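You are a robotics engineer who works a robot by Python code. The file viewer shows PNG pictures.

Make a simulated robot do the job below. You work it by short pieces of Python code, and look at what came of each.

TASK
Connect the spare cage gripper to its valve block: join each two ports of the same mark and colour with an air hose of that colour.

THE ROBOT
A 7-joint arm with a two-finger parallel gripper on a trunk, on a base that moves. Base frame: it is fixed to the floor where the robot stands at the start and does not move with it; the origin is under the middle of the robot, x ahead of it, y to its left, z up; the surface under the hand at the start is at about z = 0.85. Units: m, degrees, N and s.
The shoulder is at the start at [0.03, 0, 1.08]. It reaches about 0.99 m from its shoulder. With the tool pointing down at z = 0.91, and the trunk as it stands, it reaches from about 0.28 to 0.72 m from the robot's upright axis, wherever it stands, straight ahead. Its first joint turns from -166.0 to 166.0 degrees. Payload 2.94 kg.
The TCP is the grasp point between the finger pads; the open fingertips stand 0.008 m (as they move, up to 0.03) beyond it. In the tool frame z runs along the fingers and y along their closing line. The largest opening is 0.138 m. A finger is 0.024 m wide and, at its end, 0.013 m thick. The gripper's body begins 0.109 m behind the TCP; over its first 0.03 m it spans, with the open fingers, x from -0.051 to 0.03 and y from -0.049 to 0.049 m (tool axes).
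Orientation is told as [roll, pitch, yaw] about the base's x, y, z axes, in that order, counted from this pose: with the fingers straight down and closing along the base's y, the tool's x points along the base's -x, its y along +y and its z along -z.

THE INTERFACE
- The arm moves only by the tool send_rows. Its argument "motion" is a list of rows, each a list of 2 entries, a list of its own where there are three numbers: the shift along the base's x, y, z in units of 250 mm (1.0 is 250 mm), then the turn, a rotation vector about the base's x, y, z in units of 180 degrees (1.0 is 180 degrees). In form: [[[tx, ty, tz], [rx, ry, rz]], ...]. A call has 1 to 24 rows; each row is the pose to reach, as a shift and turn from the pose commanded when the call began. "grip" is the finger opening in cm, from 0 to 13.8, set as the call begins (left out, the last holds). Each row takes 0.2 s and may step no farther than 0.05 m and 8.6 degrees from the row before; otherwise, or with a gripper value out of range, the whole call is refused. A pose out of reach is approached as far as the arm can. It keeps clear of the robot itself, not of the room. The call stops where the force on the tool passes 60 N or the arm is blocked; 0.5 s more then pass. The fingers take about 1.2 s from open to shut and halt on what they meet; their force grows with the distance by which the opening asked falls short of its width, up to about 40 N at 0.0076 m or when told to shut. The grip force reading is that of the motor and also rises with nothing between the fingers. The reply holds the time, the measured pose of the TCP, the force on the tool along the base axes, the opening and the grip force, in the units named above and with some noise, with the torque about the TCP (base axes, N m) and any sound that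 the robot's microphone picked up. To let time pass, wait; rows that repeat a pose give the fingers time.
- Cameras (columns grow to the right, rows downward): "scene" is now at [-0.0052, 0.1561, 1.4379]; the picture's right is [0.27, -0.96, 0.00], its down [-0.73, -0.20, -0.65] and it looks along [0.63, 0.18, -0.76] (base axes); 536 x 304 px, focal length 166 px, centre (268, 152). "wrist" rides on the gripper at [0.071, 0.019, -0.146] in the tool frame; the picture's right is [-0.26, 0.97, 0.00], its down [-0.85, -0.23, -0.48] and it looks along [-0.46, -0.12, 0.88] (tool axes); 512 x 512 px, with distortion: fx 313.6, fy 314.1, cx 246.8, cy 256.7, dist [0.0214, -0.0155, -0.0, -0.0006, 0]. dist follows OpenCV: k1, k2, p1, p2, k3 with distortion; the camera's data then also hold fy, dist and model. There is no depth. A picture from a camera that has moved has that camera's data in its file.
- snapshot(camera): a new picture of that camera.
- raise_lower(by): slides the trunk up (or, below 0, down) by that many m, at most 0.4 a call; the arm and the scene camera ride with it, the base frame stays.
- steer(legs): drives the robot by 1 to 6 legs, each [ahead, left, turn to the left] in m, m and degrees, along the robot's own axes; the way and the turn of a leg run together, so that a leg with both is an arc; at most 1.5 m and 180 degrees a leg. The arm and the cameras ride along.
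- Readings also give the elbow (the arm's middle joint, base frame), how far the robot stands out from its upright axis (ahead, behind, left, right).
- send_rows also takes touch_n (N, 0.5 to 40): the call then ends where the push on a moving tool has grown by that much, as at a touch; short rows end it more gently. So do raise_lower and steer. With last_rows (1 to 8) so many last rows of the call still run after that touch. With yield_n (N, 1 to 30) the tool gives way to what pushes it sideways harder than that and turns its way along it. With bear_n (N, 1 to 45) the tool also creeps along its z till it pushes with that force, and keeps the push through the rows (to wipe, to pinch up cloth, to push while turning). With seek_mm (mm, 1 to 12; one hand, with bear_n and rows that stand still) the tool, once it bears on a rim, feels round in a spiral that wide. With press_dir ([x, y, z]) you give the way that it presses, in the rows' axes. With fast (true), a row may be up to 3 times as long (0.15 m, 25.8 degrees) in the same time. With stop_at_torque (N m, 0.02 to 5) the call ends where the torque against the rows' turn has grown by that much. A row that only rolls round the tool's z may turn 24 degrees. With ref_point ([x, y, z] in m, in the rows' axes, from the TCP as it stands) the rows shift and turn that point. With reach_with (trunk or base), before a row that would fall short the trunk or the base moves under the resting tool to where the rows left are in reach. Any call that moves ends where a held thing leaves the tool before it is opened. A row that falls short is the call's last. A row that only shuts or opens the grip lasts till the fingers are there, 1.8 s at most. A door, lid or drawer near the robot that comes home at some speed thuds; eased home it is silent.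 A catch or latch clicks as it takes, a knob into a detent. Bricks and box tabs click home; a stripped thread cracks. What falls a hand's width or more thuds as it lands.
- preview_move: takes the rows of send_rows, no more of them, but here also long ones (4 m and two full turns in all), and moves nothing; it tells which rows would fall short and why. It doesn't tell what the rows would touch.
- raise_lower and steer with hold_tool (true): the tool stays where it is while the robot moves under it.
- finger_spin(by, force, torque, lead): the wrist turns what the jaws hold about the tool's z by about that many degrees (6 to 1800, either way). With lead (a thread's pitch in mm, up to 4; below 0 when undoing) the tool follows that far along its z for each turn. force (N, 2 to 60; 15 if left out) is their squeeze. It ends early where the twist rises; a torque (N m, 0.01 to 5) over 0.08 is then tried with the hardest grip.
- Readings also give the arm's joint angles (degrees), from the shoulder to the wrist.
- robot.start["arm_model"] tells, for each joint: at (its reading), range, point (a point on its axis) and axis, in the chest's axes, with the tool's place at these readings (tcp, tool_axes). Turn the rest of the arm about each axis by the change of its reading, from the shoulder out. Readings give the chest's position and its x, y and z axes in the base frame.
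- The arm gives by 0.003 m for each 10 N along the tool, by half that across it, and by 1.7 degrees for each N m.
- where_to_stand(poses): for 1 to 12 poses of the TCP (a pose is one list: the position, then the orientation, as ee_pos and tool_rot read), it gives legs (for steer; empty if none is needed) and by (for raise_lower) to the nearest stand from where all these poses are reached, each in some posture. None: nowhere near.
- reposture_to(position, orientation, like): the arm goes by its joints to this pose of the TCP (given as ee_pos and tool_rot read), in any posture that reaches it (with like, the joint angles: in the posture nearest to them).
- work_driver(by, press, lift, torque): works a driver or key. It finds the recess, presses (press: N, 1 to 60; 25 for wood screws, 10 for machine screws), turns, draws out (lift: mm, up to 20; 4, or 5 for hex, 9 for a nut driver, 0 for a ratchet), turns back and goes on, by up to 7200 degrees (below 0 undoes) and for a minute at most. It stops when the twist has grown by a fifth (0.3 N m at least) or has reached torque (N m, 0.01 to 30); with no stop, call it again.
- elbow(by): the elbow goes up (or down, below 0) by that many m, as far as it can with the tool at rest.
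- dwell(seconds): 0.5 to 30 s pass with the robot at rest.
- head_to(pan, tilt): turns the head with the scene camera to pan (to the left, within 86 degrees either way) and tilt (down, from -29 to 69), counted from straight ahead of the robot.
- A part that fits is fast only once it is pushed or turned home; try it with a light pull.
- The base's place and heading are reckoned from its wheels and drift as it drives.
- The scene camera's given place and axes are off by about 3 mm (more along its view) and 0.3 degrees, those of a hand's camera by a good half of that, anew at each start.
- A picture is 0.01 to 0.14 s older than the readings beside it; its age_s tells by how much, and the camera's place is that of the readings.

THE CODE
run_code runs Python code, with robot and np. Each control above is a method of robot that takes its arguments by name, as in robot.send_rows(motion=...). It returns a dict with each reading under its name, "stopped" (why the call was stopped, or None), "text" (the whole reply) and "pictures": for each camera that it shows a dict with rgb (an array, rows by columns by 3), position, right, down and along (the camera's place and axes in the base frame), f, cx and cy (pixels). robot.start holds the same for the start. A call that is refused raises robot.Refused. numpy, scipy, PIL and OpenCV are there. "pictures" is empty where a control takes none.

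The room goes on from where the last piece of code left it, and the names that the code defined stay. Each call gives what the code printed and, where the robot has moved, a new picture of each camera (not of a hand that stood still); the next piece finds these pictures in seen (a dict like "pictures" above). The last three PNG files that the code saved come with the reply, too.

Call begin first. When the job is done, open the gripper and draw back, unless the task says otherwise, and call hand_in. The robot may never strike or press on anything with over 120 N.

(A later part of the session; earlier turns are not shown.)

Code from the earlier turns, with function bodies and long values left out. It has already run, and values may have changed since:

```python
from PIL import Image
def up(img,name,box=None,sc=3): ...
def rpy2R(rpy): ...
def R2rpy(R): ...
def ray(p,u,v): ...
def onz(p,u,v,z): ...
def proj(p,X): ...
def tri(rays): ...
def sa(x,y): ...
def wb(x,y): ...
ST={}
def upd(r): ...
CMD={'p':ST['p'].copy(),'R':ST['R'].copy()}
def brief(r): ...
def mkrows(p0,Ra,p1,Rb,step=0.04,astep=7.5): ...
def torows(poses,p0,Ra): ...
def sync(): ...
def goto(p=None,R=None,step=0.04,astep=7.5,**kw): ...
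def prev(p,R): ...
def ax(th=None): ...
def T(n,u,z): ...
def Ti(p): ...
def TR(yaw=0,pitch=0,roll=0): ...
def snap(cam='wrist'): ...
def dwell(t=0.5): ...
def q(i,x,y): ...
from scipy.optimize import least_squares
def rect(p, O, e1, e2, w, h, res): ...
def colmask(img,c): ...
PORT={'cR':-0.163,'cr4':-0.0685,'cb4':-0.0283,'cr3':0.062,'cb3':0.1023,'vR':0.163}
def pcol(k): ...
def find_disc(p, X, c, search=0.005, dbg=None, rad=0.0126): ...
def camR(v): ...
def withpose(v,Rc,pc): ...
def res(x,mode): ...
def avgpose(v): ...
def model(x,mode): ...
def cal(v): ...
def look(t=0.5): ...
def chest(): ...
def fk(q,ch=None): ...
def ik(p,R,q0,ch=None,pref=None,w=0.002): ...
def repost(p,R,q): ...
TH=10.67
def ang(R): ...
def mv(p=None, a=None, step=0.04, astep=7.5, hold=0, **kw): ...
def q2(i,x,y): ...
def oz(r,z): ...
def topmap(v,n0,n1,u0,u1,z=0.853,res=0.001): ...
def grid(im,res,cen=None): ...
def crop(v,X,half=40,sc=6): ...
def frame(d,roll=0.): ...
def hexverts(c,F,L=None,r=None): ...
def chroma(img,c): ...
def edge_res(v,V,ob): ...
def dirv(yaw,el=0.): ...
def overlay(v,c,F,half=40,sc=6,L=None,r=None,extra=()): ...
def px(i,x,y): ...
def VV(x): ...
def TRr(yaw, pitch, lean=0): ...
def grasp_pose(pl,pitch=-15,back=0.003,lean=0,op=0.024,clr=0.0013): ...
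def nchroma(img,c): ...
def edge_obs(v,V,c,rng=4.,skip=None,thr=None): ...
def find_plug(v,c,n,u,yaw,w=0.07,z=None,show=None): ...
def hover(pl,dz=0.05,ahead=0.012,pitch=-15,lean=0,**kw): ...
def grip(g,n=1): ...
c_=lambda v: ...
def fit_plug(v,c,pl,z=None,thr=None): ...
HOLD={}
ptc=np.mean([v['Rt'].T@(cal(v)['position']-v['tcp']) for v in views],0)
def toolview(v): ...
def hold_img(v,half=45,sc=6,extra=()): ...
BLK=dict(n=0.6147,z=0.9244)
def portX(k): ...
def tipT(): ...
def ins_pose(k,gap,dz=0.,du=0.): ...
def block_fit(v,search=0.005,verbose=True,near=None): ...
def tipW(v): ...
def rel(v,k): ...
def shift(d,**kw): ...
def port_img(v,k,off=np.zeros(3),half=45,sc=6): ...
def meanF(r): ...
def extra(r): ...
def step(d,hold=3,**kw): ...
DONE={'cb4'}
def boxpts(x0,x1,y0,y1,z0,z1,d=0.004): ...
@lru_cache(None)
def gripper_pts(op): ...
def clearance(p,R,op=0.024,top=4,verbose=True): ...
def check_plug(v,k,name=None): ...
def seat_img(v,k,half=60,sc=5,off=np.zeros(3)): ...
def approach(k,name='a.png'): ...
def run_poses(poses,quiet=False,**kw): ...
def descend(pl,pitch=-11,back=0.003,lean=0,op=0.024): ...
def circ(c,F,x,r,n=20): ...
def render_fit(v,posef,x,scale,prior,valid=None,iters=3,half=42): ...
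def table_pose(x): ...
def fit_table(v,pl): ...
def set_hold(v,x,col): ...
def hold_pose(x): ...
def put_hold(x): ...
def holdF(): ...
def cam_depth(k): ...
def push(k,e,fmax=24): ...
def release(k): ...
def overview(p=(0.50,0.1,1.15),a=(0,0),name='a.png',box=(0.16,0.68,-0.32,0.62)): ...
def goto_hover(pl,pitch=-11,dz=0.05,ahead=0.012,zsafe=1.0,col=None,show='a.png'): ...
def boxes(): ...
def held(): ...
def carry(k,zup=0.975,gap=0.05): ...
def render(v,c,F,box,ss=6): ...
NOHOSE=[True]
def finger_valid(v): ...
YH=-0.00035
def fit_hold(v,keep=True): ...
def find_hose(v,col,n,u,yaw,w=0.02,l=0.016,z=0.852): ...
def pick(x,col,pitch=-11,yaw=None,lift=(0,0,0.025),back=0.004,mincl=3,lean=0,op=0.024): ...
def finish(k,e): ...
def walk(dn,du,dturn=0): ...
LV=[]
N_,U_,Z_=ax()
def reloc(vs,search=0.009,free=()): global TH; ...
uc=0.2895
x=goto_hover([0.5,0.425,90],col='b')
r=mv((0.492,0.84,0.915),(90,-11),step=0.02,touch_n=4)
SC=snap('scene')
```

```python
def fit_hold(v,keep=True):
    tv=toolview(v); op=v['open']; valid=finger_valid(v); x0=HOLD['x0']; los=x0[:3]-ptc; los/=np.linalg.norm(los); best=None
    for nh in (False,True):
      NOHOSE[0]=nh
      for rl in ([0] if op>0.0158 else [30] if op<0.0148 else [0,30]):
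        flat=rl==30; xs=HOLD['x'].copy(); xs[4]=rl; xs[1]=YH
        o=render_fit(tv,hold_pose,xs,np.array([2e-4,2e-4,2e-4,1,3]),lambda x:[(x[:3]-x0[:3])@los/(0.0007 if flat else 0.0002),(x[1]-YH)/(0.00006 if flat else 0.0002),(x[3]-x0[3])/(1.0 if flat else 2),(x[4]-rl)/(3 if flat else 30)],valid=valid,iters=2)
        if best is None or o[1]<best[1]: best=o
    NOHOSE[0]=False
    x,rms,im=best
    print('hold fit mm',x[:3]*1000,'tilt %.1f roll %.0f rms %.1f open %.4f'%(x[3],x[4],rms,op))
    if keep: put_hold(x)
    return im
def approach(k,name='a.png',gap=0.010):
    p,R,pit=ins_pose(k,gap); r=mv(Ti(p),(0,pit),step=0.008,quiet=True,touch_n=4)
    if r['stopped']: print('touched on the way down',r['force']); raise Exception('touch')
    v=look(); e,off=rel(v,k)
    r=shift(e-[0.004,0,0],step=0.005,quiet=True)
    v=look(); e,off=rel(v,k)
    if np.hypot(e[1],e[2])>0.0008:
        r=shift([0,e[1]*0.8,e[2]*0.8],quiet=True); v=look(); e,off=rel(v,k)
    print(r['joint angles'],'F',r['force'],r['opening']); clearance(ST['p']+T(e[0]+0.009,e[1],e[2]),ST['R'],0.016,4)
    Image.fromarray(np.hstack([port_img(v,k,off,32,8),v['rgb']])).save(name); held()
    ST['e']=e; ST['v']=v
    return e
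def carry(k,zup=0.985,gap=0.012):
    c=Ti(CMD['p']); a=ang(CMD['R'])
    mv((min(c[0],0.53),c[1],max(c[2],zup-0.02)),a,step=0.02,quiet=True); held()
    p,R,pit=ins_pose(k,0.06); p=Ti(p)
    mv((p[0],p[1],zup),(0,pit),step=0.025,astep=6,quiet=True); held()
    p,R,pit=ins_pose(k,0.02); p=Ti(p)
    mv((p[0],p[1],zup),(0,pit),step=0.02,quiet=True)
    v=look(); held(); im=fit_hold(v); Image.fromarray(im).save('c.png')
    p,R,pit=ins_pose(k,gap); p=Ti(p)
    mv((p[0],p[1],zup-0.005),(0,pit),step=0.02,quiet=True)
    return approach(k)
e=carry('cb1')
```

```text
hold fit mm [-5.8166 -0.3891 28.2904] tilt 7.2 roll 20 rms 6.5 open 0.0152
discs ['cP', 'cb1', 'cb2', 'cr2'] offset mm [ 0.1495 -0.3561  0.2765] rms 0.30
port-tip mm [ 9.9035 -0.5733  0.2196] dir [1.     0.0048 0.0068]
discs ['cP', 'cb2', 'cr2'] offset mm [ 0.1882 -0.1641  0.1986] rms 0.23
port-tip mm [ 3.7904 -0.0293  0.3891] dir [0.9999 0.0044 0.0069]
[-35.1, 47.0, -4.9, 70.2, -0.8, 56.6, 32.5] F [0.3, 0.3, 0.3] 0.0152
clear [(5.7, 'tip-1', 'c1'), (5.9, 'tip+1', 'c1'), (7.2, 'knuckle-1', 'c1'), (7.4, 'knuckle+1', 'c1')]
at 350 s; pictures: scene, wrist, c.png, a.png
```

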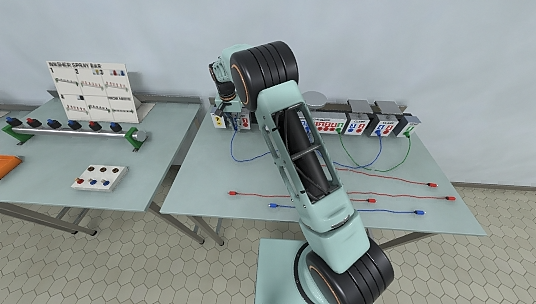

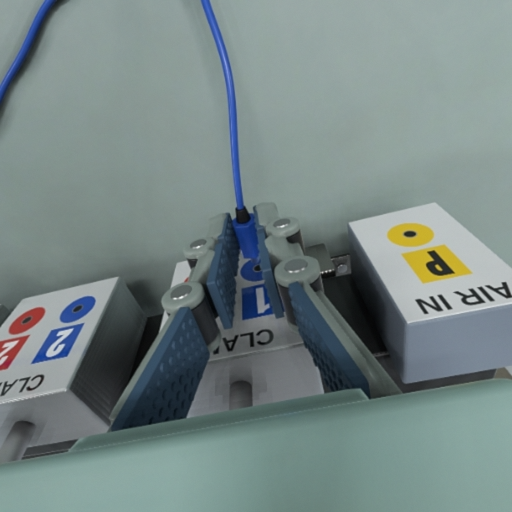

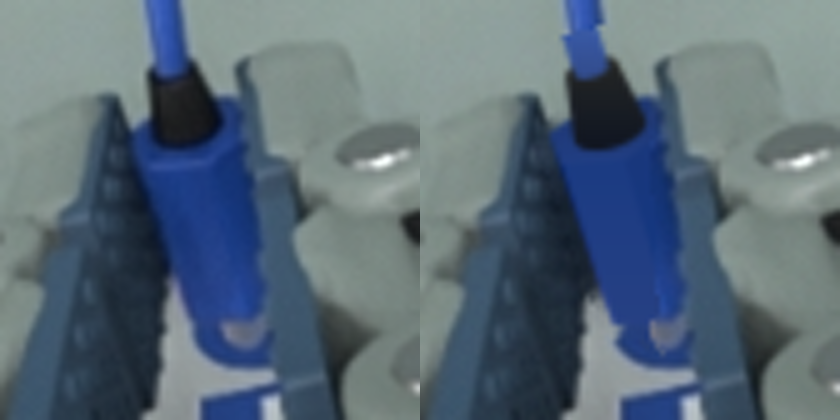

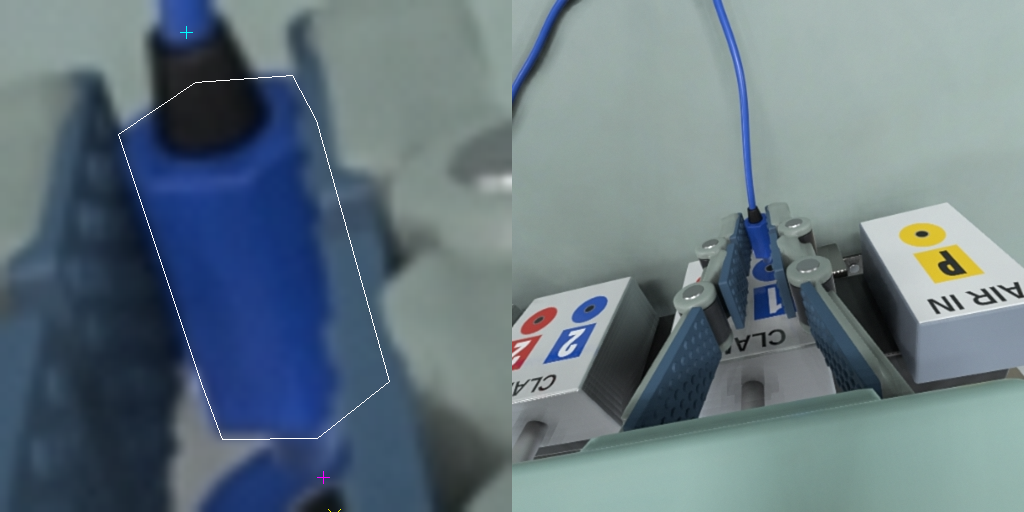

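```python
e[2]-=0.0006
if finish('cb1',e): V=overview((0.50,0.40,1.18),(15,6),box=(0.25,0.68,0.0,0.85))
```

```text
| ['heard: snap']
0:(0.1 0.1 -0.3) 2:(-1.1 0.3 1.4) 4:(-2.1 0.9 2.5) 6:(-3.5 -0.1 3.2) 8:(-6.1 0.7 3.6) 10:(-8.2 1.2 3.0) 12:(-10.4 -0.0 3.7) 14:(-12.5 -0.1 3.9) 16:(-10.9 -0.2 2.9)SNAP 18:(-12.9 -0.2 3.9) 20:(-17.1 -1.0 4.5)
seated depth [-9.9479 -0.8667  0.1892] snap True
pull [ 3.2261  3.1806 -0.05  ] depth [-10.0305  -0.8083   0.0521]
rest [0.3743 2.9305 0.77  ]
OK 0.0146
q [-12.3, 19.9, -5.3, 76.9, 1.2, 88.7, -7.4] elbow [0.1094, 0.3874, 1.4578]
at 367 s; pictures: scene, wrist, b.png, a.png
```

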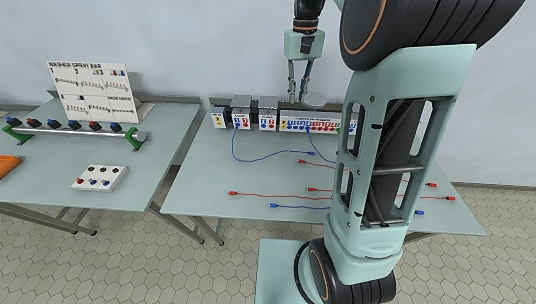

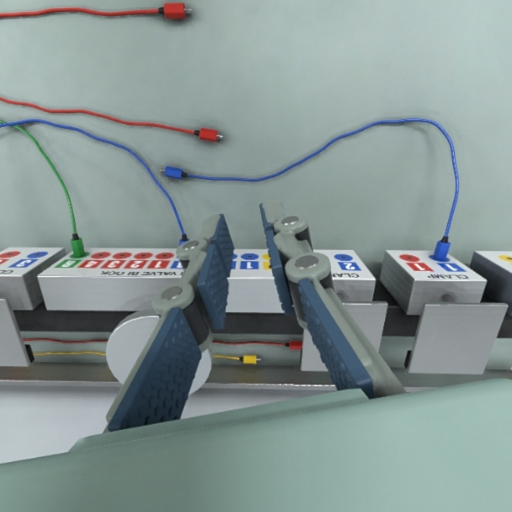

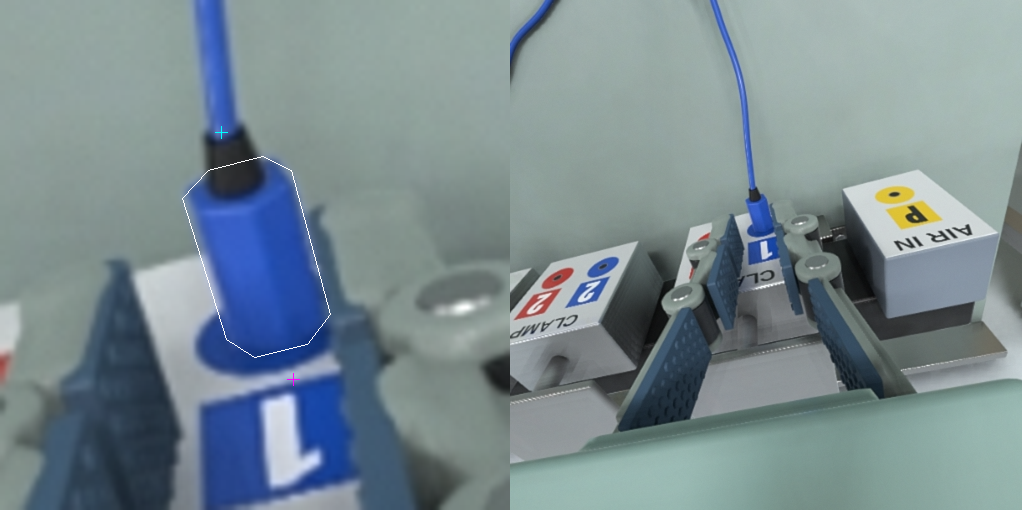

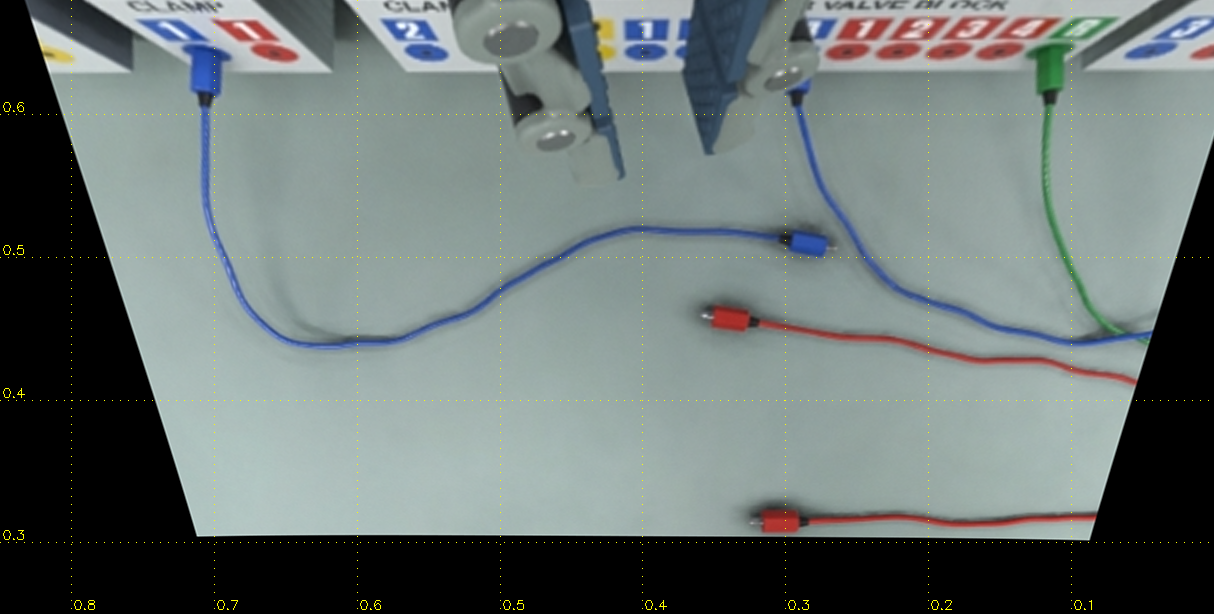

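```python
x=goto_hover([0.508,0.284,-98],col='b',dz=0.06)
```

```text
q [-21.3, 33.3, -28.1, 102.7, 5.2, 48.6, 91.8] elbow [0.1635, 0.4322, 1.4131]
plug b n,u,yaw [   0.5064    0.2847 -100.8378] rms 0.87 pts 55 score 48
table fit n,u,yaw,el,roll [   0.5065    0.2851 -100.5897    1.2427    1.3692] rms 4.5
clear [(29.0, 'prox+1', 'vb4'), (33.2, 'cam', 'valve'), (33.4, 'knuckle+1', 'vb4')]
at 372 s; pictures: scene, wrist, a.png
```

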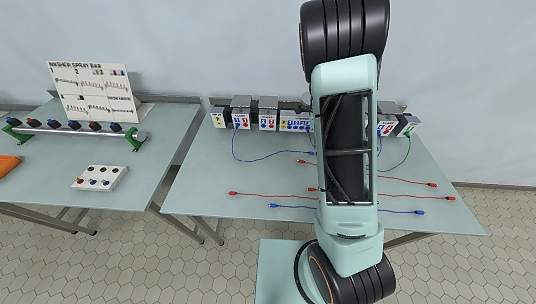

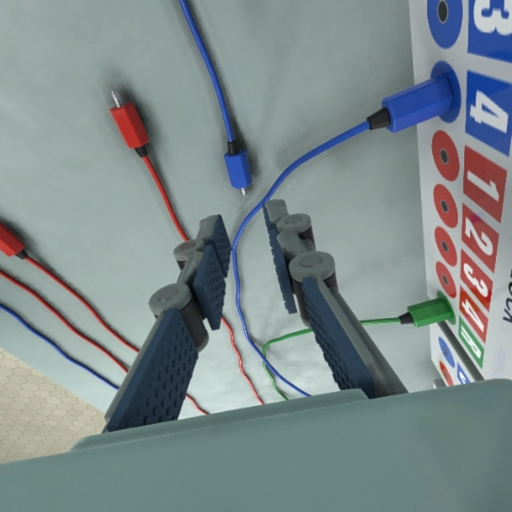

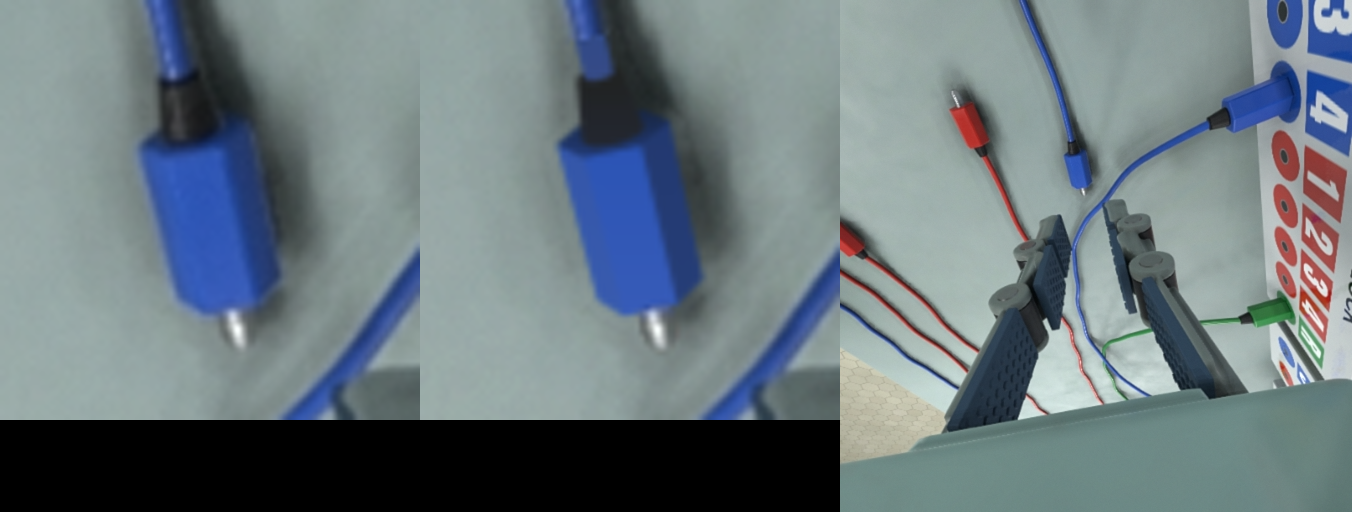

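```python
p,R=grasp_pose(x,-11,0.004,0,0.024,0); bk=-dirv(x[2])*0.035
r=goto(p+bk+[0,0,0.06],R,quiet=True,step=0.02); r=goto(p+bk+[0,0,0.02],R,quiet=True,step=0.01); r=goto(p+[0,0,0.02],R,quiet=True,step=0.01)
v=pick(x,'b',-11,lift=(0,0.015,0.025))
e=carry('vb1')
```

```text
clear [(28.8, 'prox+1', 'vb4'), (33.0, 'cam', 'valve')]
in hand [-4.2612  1.3259 29.777 ] tilt 10.3 yaw off 0.1
corr mm [ 1.6753 -0.158   0.    ]
touch True dz mm -0.3 F [-0.514   0.2467  0.74  ]
pre-close [   0.5067    0.2851 -100.3876    0.7571   -0.0003] rms 4.3
in hand [-4.9667 -0.8999 26.569 ] tilt 10.4 yaw off 0.1
open 0.016 39.4 F [0.0477 0.2048 0.33  ]
hold fit mm [-5.4089 -0.498  26.9873] tilt 9.7 roll -2 rms 7.3 open 0.0160
hold fit mm [-5.6132 -0.4353 26.4228] tilt 7.5 roll 1 rms 6.4 open 0.0160
discs ['vr3', 'vr2', 'vr1', 'vb4', 'cb2', 'cr2'] offset mm [-0.2312 -0.739   0.1753] rms 0.32
port-tip mm [ 9.0184  0.5318 -0.2925] dir [ 1.     -0.0001  0.0045]
discs ['vr3', 'vr2', 'vr1', 'vb4', 'cb2', 'cr2'] offset mm [-0.4958 -0.0776 -0.0653] rms 0.33
port-tip mm [3.7667 0.0512 0.5891] dir [ 1.    -0.001  0.005]
[-8.2, 33.2, -1.4, 95.5, -0.1, 43.7, 7.6] F [0.0, 0.9, 0.5] 0.016
clear [(6.6, 'tip+1', 'valve'), (6.6, 'tip-1', 'valve'), (8.1, 'knuckle+1', 'valve'), (8.1, 'knuckle-1', 'valve')]
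at 395 s; pictures: scene, wrist, b.png, c.png, a.png
```

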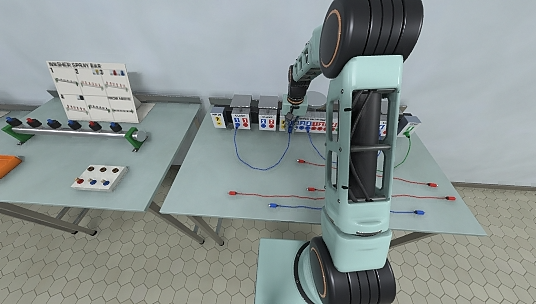

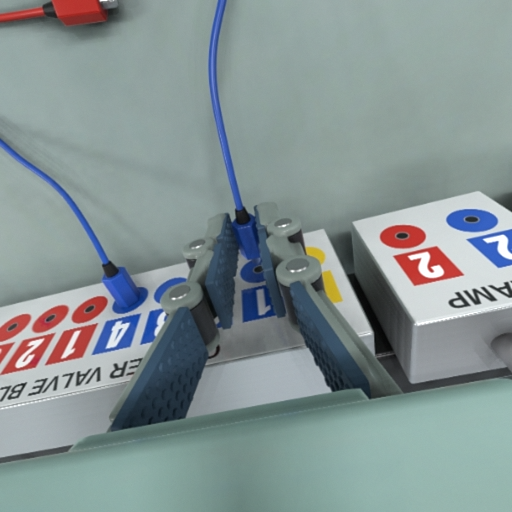

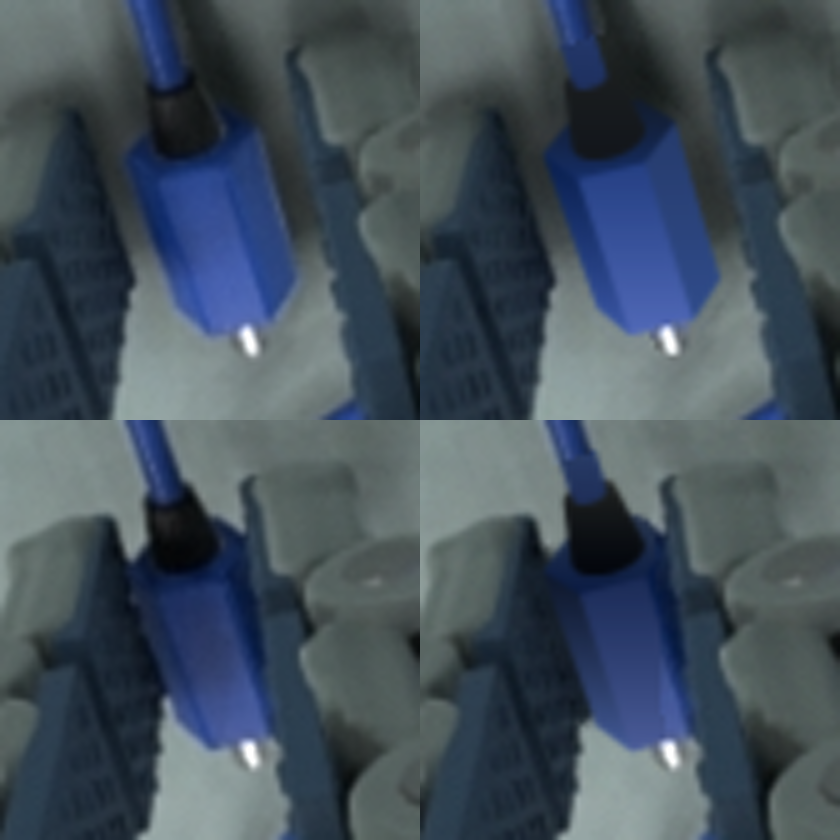

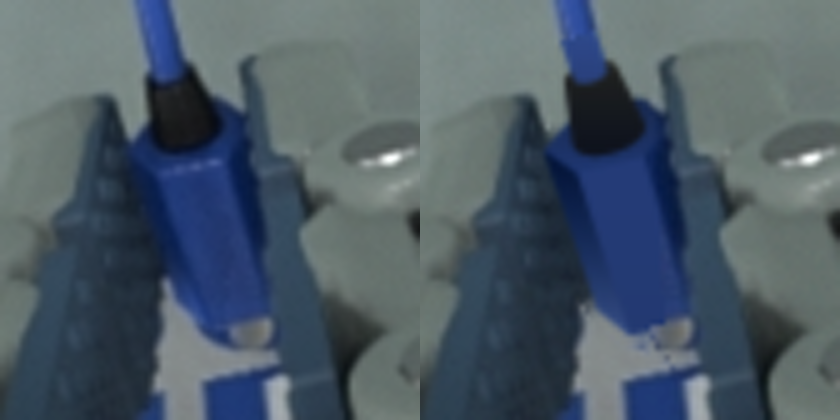

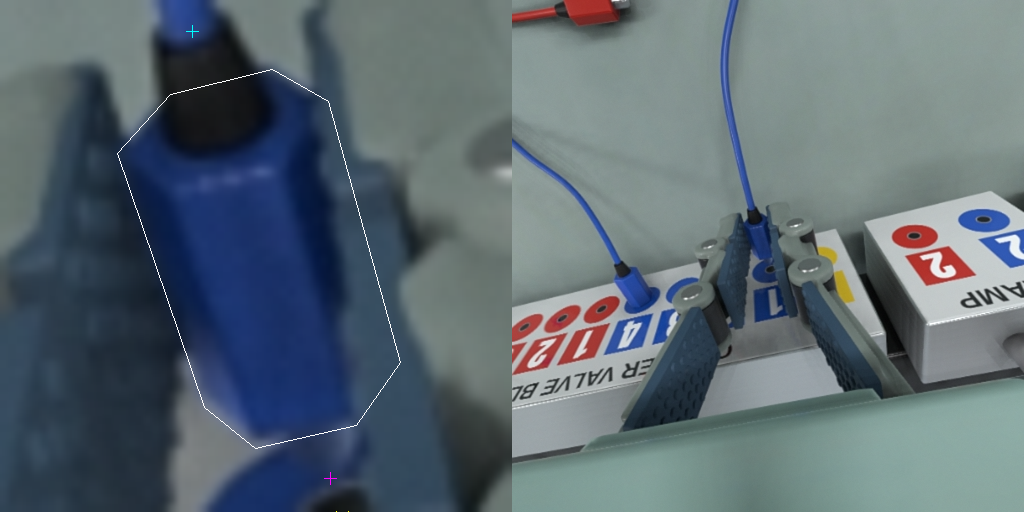

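```python
def carry(k,zup=0.985,gap=0.012):
    c=Ti(CMD['p']); a=ang(CMD['R'])
    mv((min(c[0],0.53),c[1],max(c[2],zup-0.02)),a,step=0.02,quiet=True); held()
    p,R,pit=ins_pose(k,0.065); p=Ti(p)
    mv((p[0],p[1],zup),(0,pit),step=0.025,astep=6,quiet=True); held()
    v=look(); held(); im=fit_hold(v); Image.fromarray(im).save('c.png'); o=v['open']
    p,R,pit=ins_pose(k,gap); p=Ti(p)
    mv((p[0],p[1],zup-0.005),(0,pit),step=0.02,quiet=True)
    e=approach(k)
    if abs(ST['r']['opening']-o)>0.0004: print('OPENING CHANGED',o,ST['r']['opening'])
    return e
e[2]+=0.001
if finish('vb1',e): x=goto_hover([0.456,0.34,83],col='r')
```

```text
| ['heard: snap']
0:(-0.1 0.1 -0.4) 2:(-0.8 -0.4 -0.4) 4:(-3.6 -0.9 0.8) 6:(-4.9 -0.2 0.8) 8:(-7.0 -1.0 0.7) 10:(-9.4 -0.9 0.8) 12:(-13.0 -1.0 1.1) 14:(-13.3 -1.5 1.8) 16:(-12.0 -0.6 1.8)SNAP 18:(-15.8 -1.4 2.2) 20:(-19.1 -1.8 3.3)
seated depth [-9.9684  0.0345 -0.3521] snap True
pull [ 5.6364  0.4108 -3.15  ] depth [-9.9662  0.0598 -0.5615]
rest [ 2.2371 -0.5523 -2.44  ]
OK 0.016
q [20.6, 24.9, 18.2, 116.3, 5.8, 39.5, -90.9] elbow [0.1444, 0.3051, 1.4416]
plug r n,u,yaw [ 0.4557  0.3401 81.6194] rms 0.79 pts 54 score 46
table fit n,u,yaw,el,roll [ 0.4557  0.3396 81.272   0.7779  2.4532] rms 4.3
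clear [(87.7, 'prox-1', 'vb4'), (91.9, 'knuckle-1', 'vb4'), (96.1, 'body', 'vb4')]
at 413 s; pictures: scene, wrist, b.png, a.png
```

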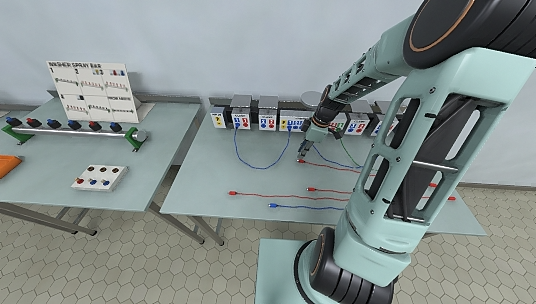

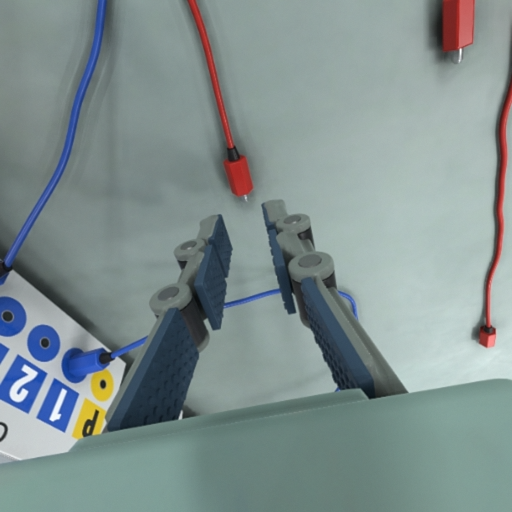

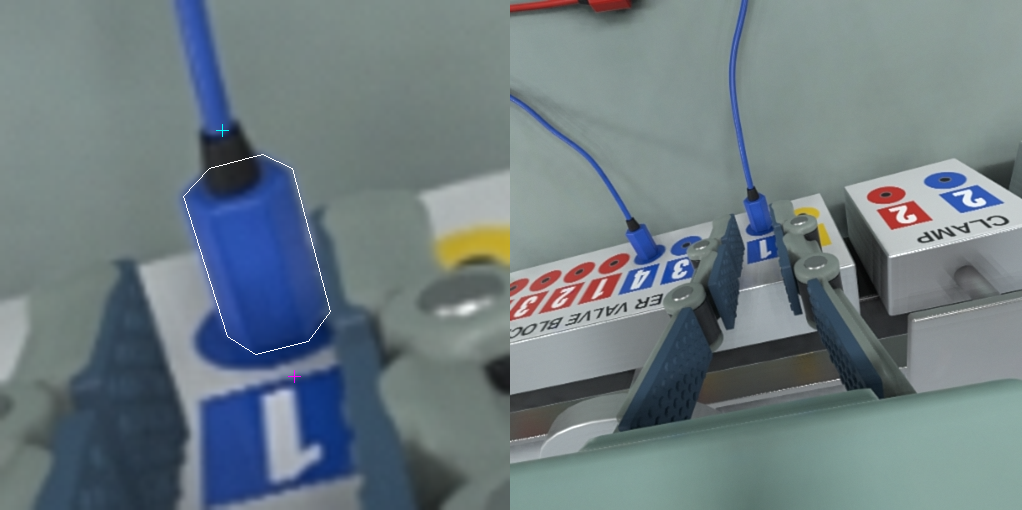

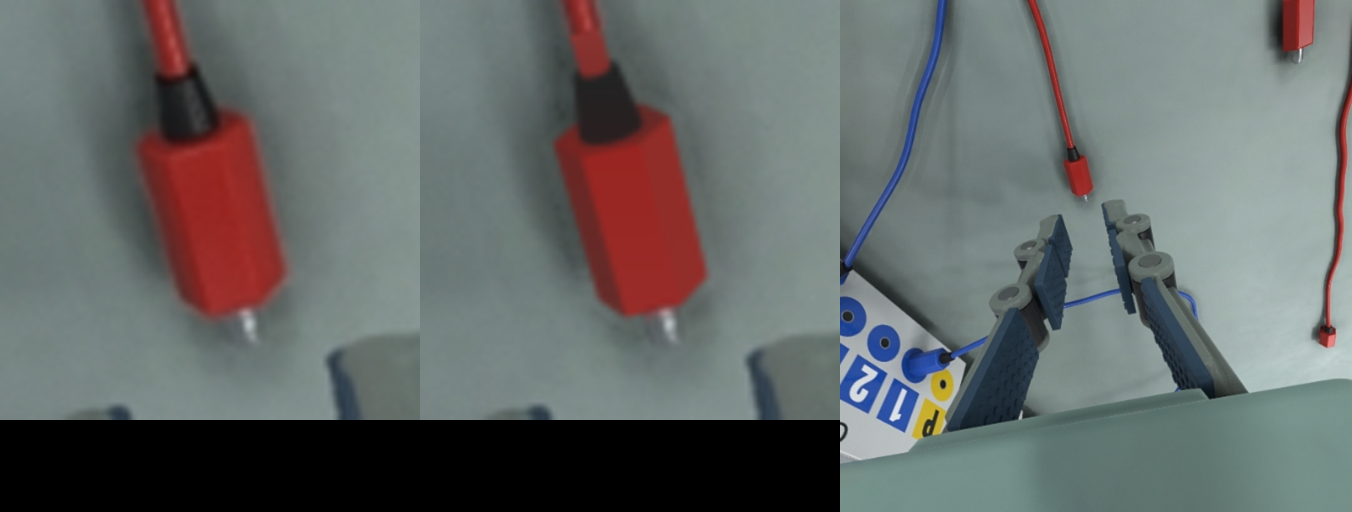

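```python
def approach(k,name='a.png',gap=0.0045):
    p,R,pit=ins_pose(k,gap+0.002,0.018); r=mv(Ti(p),(0,pit),step=0.015,quiet=True)
    v=look(); e,off=rel(v,k)
    r=shift([e[0]-gap,e[1],0],step=0.005,quiet=True)
    r=shift([0,0,e[2]],step=0.004,quiet=True,touch_n=5)
    if r['stopped']: print('touched on the way down',r['force'])
    v=look(); e,off=rel(v,k)
    if np.hypot(e[1],e[2])>0.0008:
        r=shift([0,e[1]*0.8,e[2]*0.8],quiet=True,touch_n=5); v=look(); e,off=rel(v,k)
    print(r['joint angles'],'F',meanF(ST['r']),r['opening']); clearance(ST['p']+T(e[0]+0.009,e[1],e[2]),ST['R'],0.016,4)
    Image.fromarray(np.hstack([port_img(v,k,off,32,8),v['rgb']])).save(name); held()
    ST['e']=e; ST['v']=v
    return e
def release(k):
    nb=[np.sign(PORT[j]-PORT[k]) for j in DONE if j!=k and abs(PORT[j]-PORT[k])<0.035]
    o=ST['r']['opening']*100+(0.33 if nb else 0.5)
    r=grip(float(o)); DONE.add(k); print('released',r['opening'],r['finger_force'],meanF(r),extra(r))
    r=shift([-0.001,0,0.016],step=0.004,quiet=True,touch_n=7)
    if r['stopped']: print('DRAG on release',r['force']); raise Exception('drag')
    r=shift([-0.005,0,0.024],step=0.012,quiet=True)
    return look()
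v=pick(x,'r',-11)
e=carry('vr4')
```

```text
clear [(87.7, 'prox-1', 'vb4'), (91.9, 'knuckle-1', 'vb4')]
in hand [-3.9532  0.2269 30.7146] tilt 10.2 yaw off -0.0
corr mm [-0.5771  0.0006  0.    ]
touch True dz mm -0.5 F [-0.3456 -0.2213  0.67  ]
pre-close [ 0.4571  0.3393 82.043   1.726  -1.562 ] rms 4.2
in hand [-3.7689  0.1983 25.8272] tilt 9.5 yaw off 0.5
open 0.016 40.1 F [-0.0225 -0.0671  0.09  ]
hold fit mm [-4.0148 -0.274  25.9654] tilt 11.9 roll 1 rms 5.7 open 0.0160
hold fit mm [-4.4574 -0.4698 25.9881] tilt 9.6 roll -0 rms 6.5 open 0.0160
discs ['cr3', 'cb3', 'vr2', 'vr1', 'vb3'] offset mm [-0.9318  0.9712 -0.1882] rms 0.14
port-tip mm [  6.8152   1.3801 -17.8355] dir [ 1.     -0.0074  0.0007]
discs ['cr3', 'cb3', 'vr2', 'vr1', 'vb4'] offset mm [ 0.0321 -0.8341 -0.1874] rms 0.19
port-tip mm [ 4.6193  0.2866 -0.2657] dir [ 1.     -0.0075  0.0005]
[12.6, 34.0, -4.4, 94.4, 7.2, 42.6, -20.2] F [ 0.2147  0.0623 -0.09  ] 0.016
clear [(1.8, 'tip-1', 'vR'), (4.2, 'tip+1', 'valve'), (4.4, 'tip-1', 'valve'), (6.6, 'knuckle+1', 'valve')]
at 431 s; pictures: scene, wrist, b.png, c.png, a.png
```

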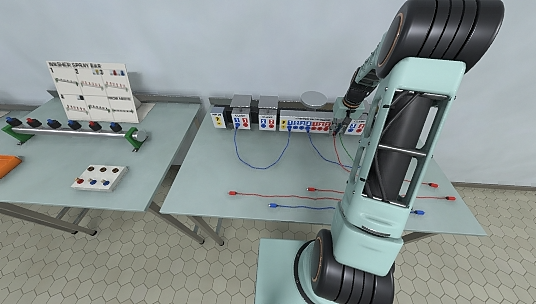

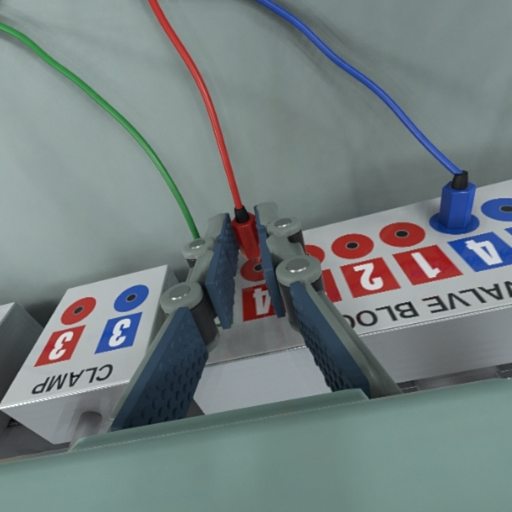

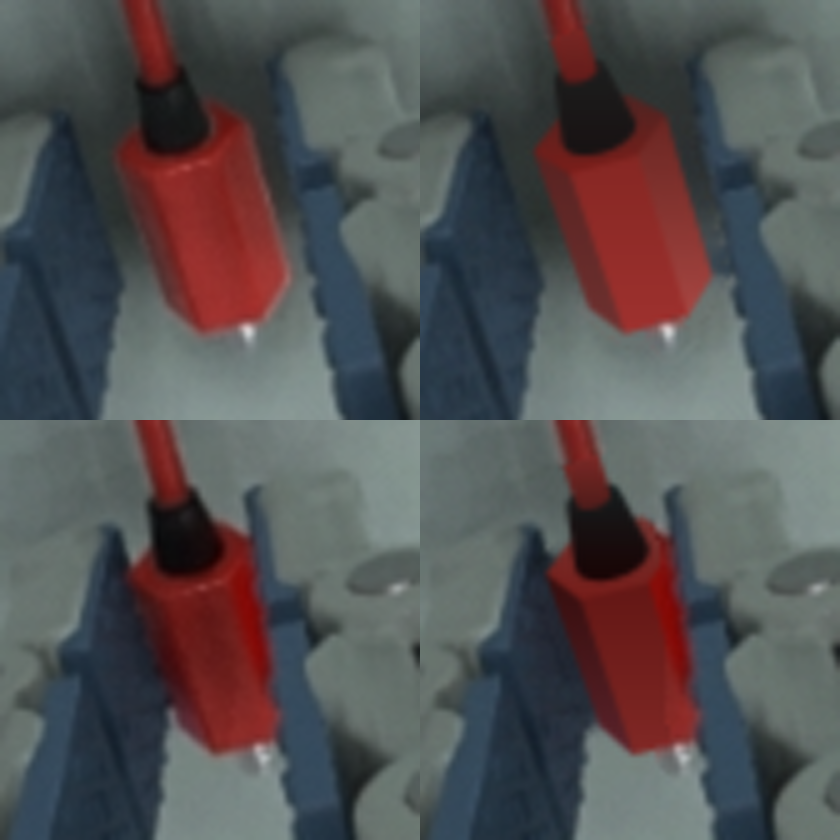

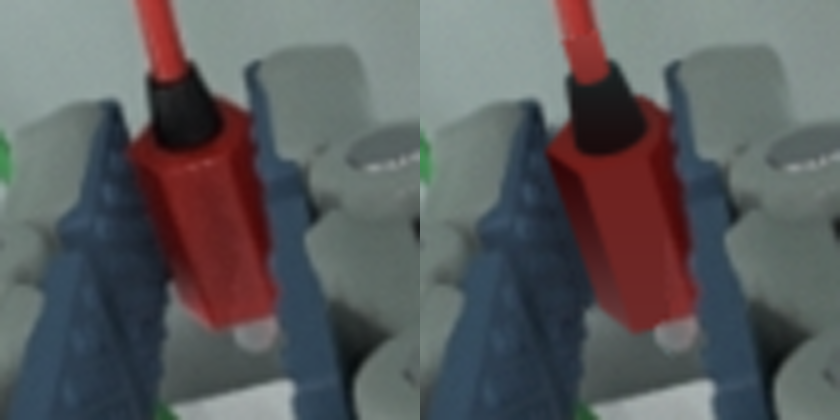

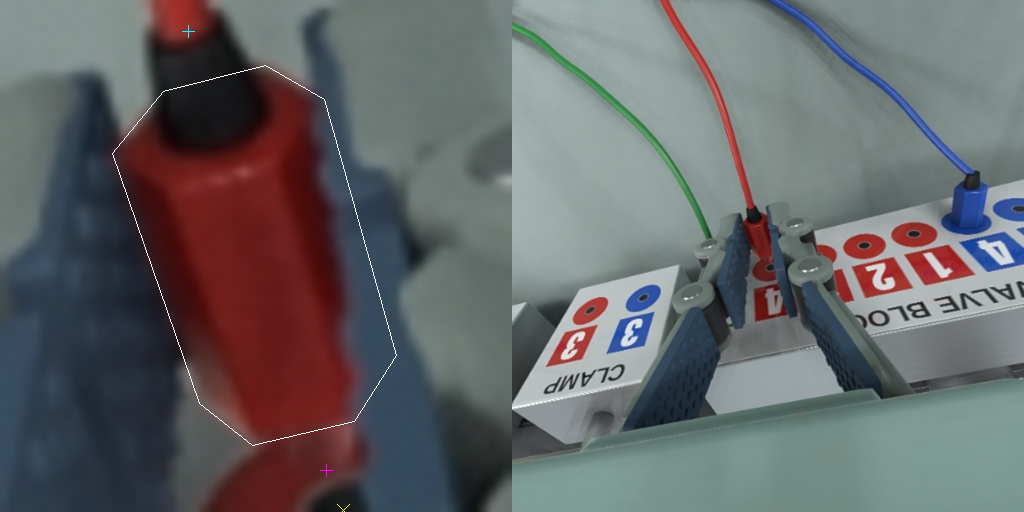

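```python
if finish('vr4',e): V=overview((0.45,0.05,1.18),(0,6),box=(0.18,0.68,-0.32,0.5))
```

```text
| ['heard: snap']
0:(0.2 0.1 -0.6) 2:(-0.9 -1.7 -0.9) 4:(-3.5 -2.4 -0.3) 6:(-5.6 -1.9 0.0) 8:(-7.3 -1.9 1.0) 10:(-9.9 -1.6 1.2) 12:(-12.9 -0.9 1.5) 14:(-9.6 -2.5 0.4)SNAP 16:(-12.6 -1.2 1.7) 18:(-15.8 -0.4 1.9) 20:(-20.4 -0.1 4.1)
seated depth [-9.9111  0.2517  0.0743] snap True
pull [ 2.9086 -2.6578 -1.35  ] depth [-9.9194  0.2926 -0.0662]
rest [ 0.0981 -2.1834  0.06  ]
OK 0.016
released 0.0196 0.0 [ 0.422  -0.7483 -0.16  ] []
q [25.1, 24.8, -10.7, 69.7, 1.1, 91.0, -34.3] elbow [0.1372, 0.2782, 1.4412]
at 449 s; pictures: scene, wrist, b.png, a.png
```

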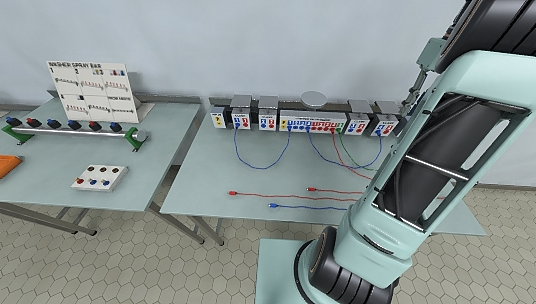

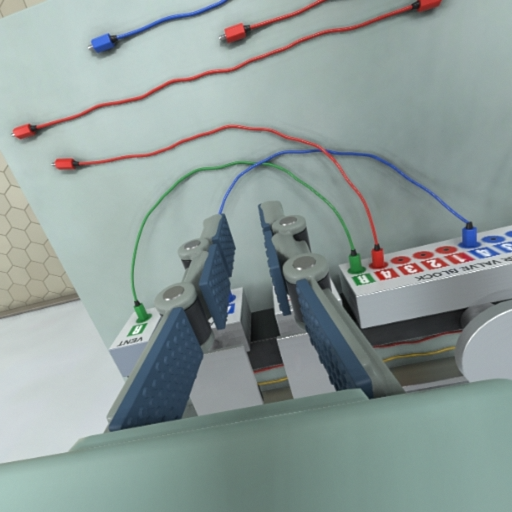

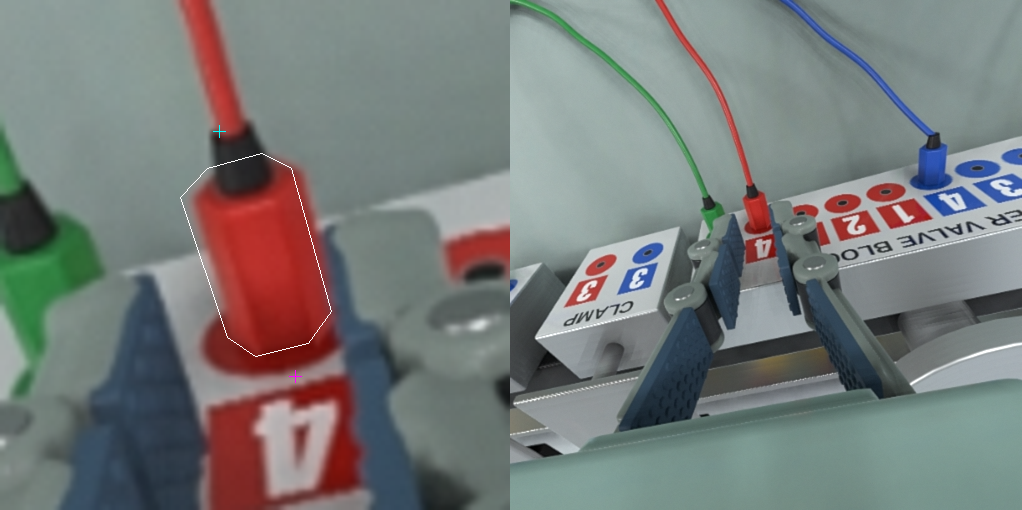

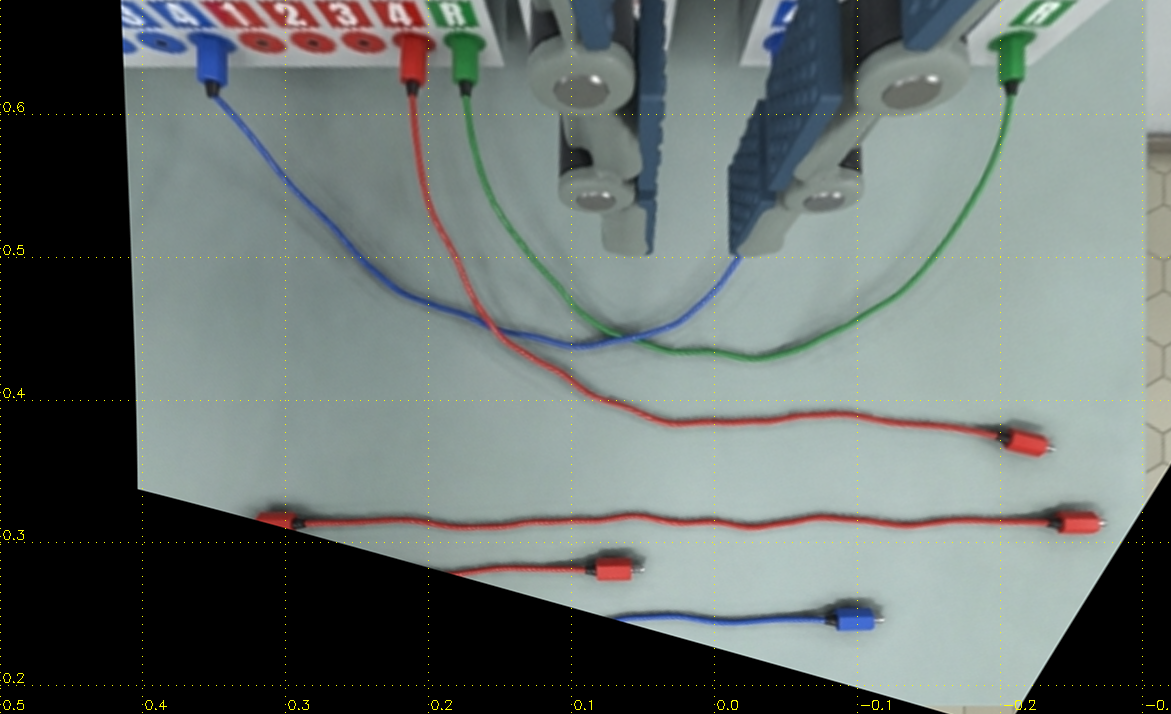

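```python
x=goto_hover([0.37,-0.218,-103],col='r',show='d.png')
v=pick(x,'r',-11)
e=carry('cr4')
```

```text
q [38.1, 52.8, -31.2, 70.1, 20.1, 55.4, 36.6] elbow [0.2264, 0.1749, 1.3217]
plug r n,u,yaw [   0.3683   -0.2154 -102.9392] rms 1.16 pts 56 score 46
table fit n,u,yaw,el,roll [   0.3684   -0.2148 -102.9849    0.5981    2.8286] rms 5.5
clear [(154.5, 'cam', 'cb4'), (156.8, 'body', 'cR'), (158.1, 'cam', 'cR')]
clear [(153.9, 'cam', 'cb4'), (156.6, 'body', 'cR')]
in hand [-2.9544  1.8782 30.5344] tilt 10.9 yaw off 0.5
corr mm [2.2712 0.8957 0.    ]
touch True dz mm -1.9 F [-0.1034 -0.3979  0.49  ]
pre-close [   0.3694   -0.2137 -102.9665   -0.3373    1.5177] rms 5.5
in hand [-3.8986 -0.5001 25.0099] tilt 11.1 yaw off 0.4
open 0.0154 40.0 F [-0.5799  0.4418  1.96  ]
hold fit mm [-3.4983  0.0645 25.3298] tilt 8.3 roll 11 rms 8.9 open 0.0154
hold fit mm [-4.4779 -0.2161 28.2264] tilt 9.1 roll 28 rms 6.9 open 0.0154
discs ['cr3'] offset mm [ 0.      0.704  -1.1766] rms 0.00
port-tip mm [  5.3156   0.6445 -20.7668] dir [ 1.     -0.0014  0.0047]
discs ['cR', 'cr3'] offset mm [-1.0297  1.1989 -0.6124] rms 0.22
port-tip mm [3.5092 0.4222 1.4872] dir [ 1.     -0.0009  0.0036]
discs ['cR', 'cr3'] offset mm [-0.8367 -0.1011 -0.841 ] rms 0.19
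port-tip mm [3.4544 0.5128 0.4696] dir [ 1.     -0.001   0.0041]
[38.1, 53.2, -1.2, 58.5, 7.8, 61.2, -41.6] F [ 0.4072  0.1694 -0.11  ] 0.0154
clear [(6.0, 'tip+1', 'c4'), (6.0, 'tip-1', 'c4'), (8.4, 'knuckle+1', 'c4'), (8.4, 'knuckle-1', 'c4')]
at 474 s; pictures: scene, wrist, b.png, c.png, a.png
```

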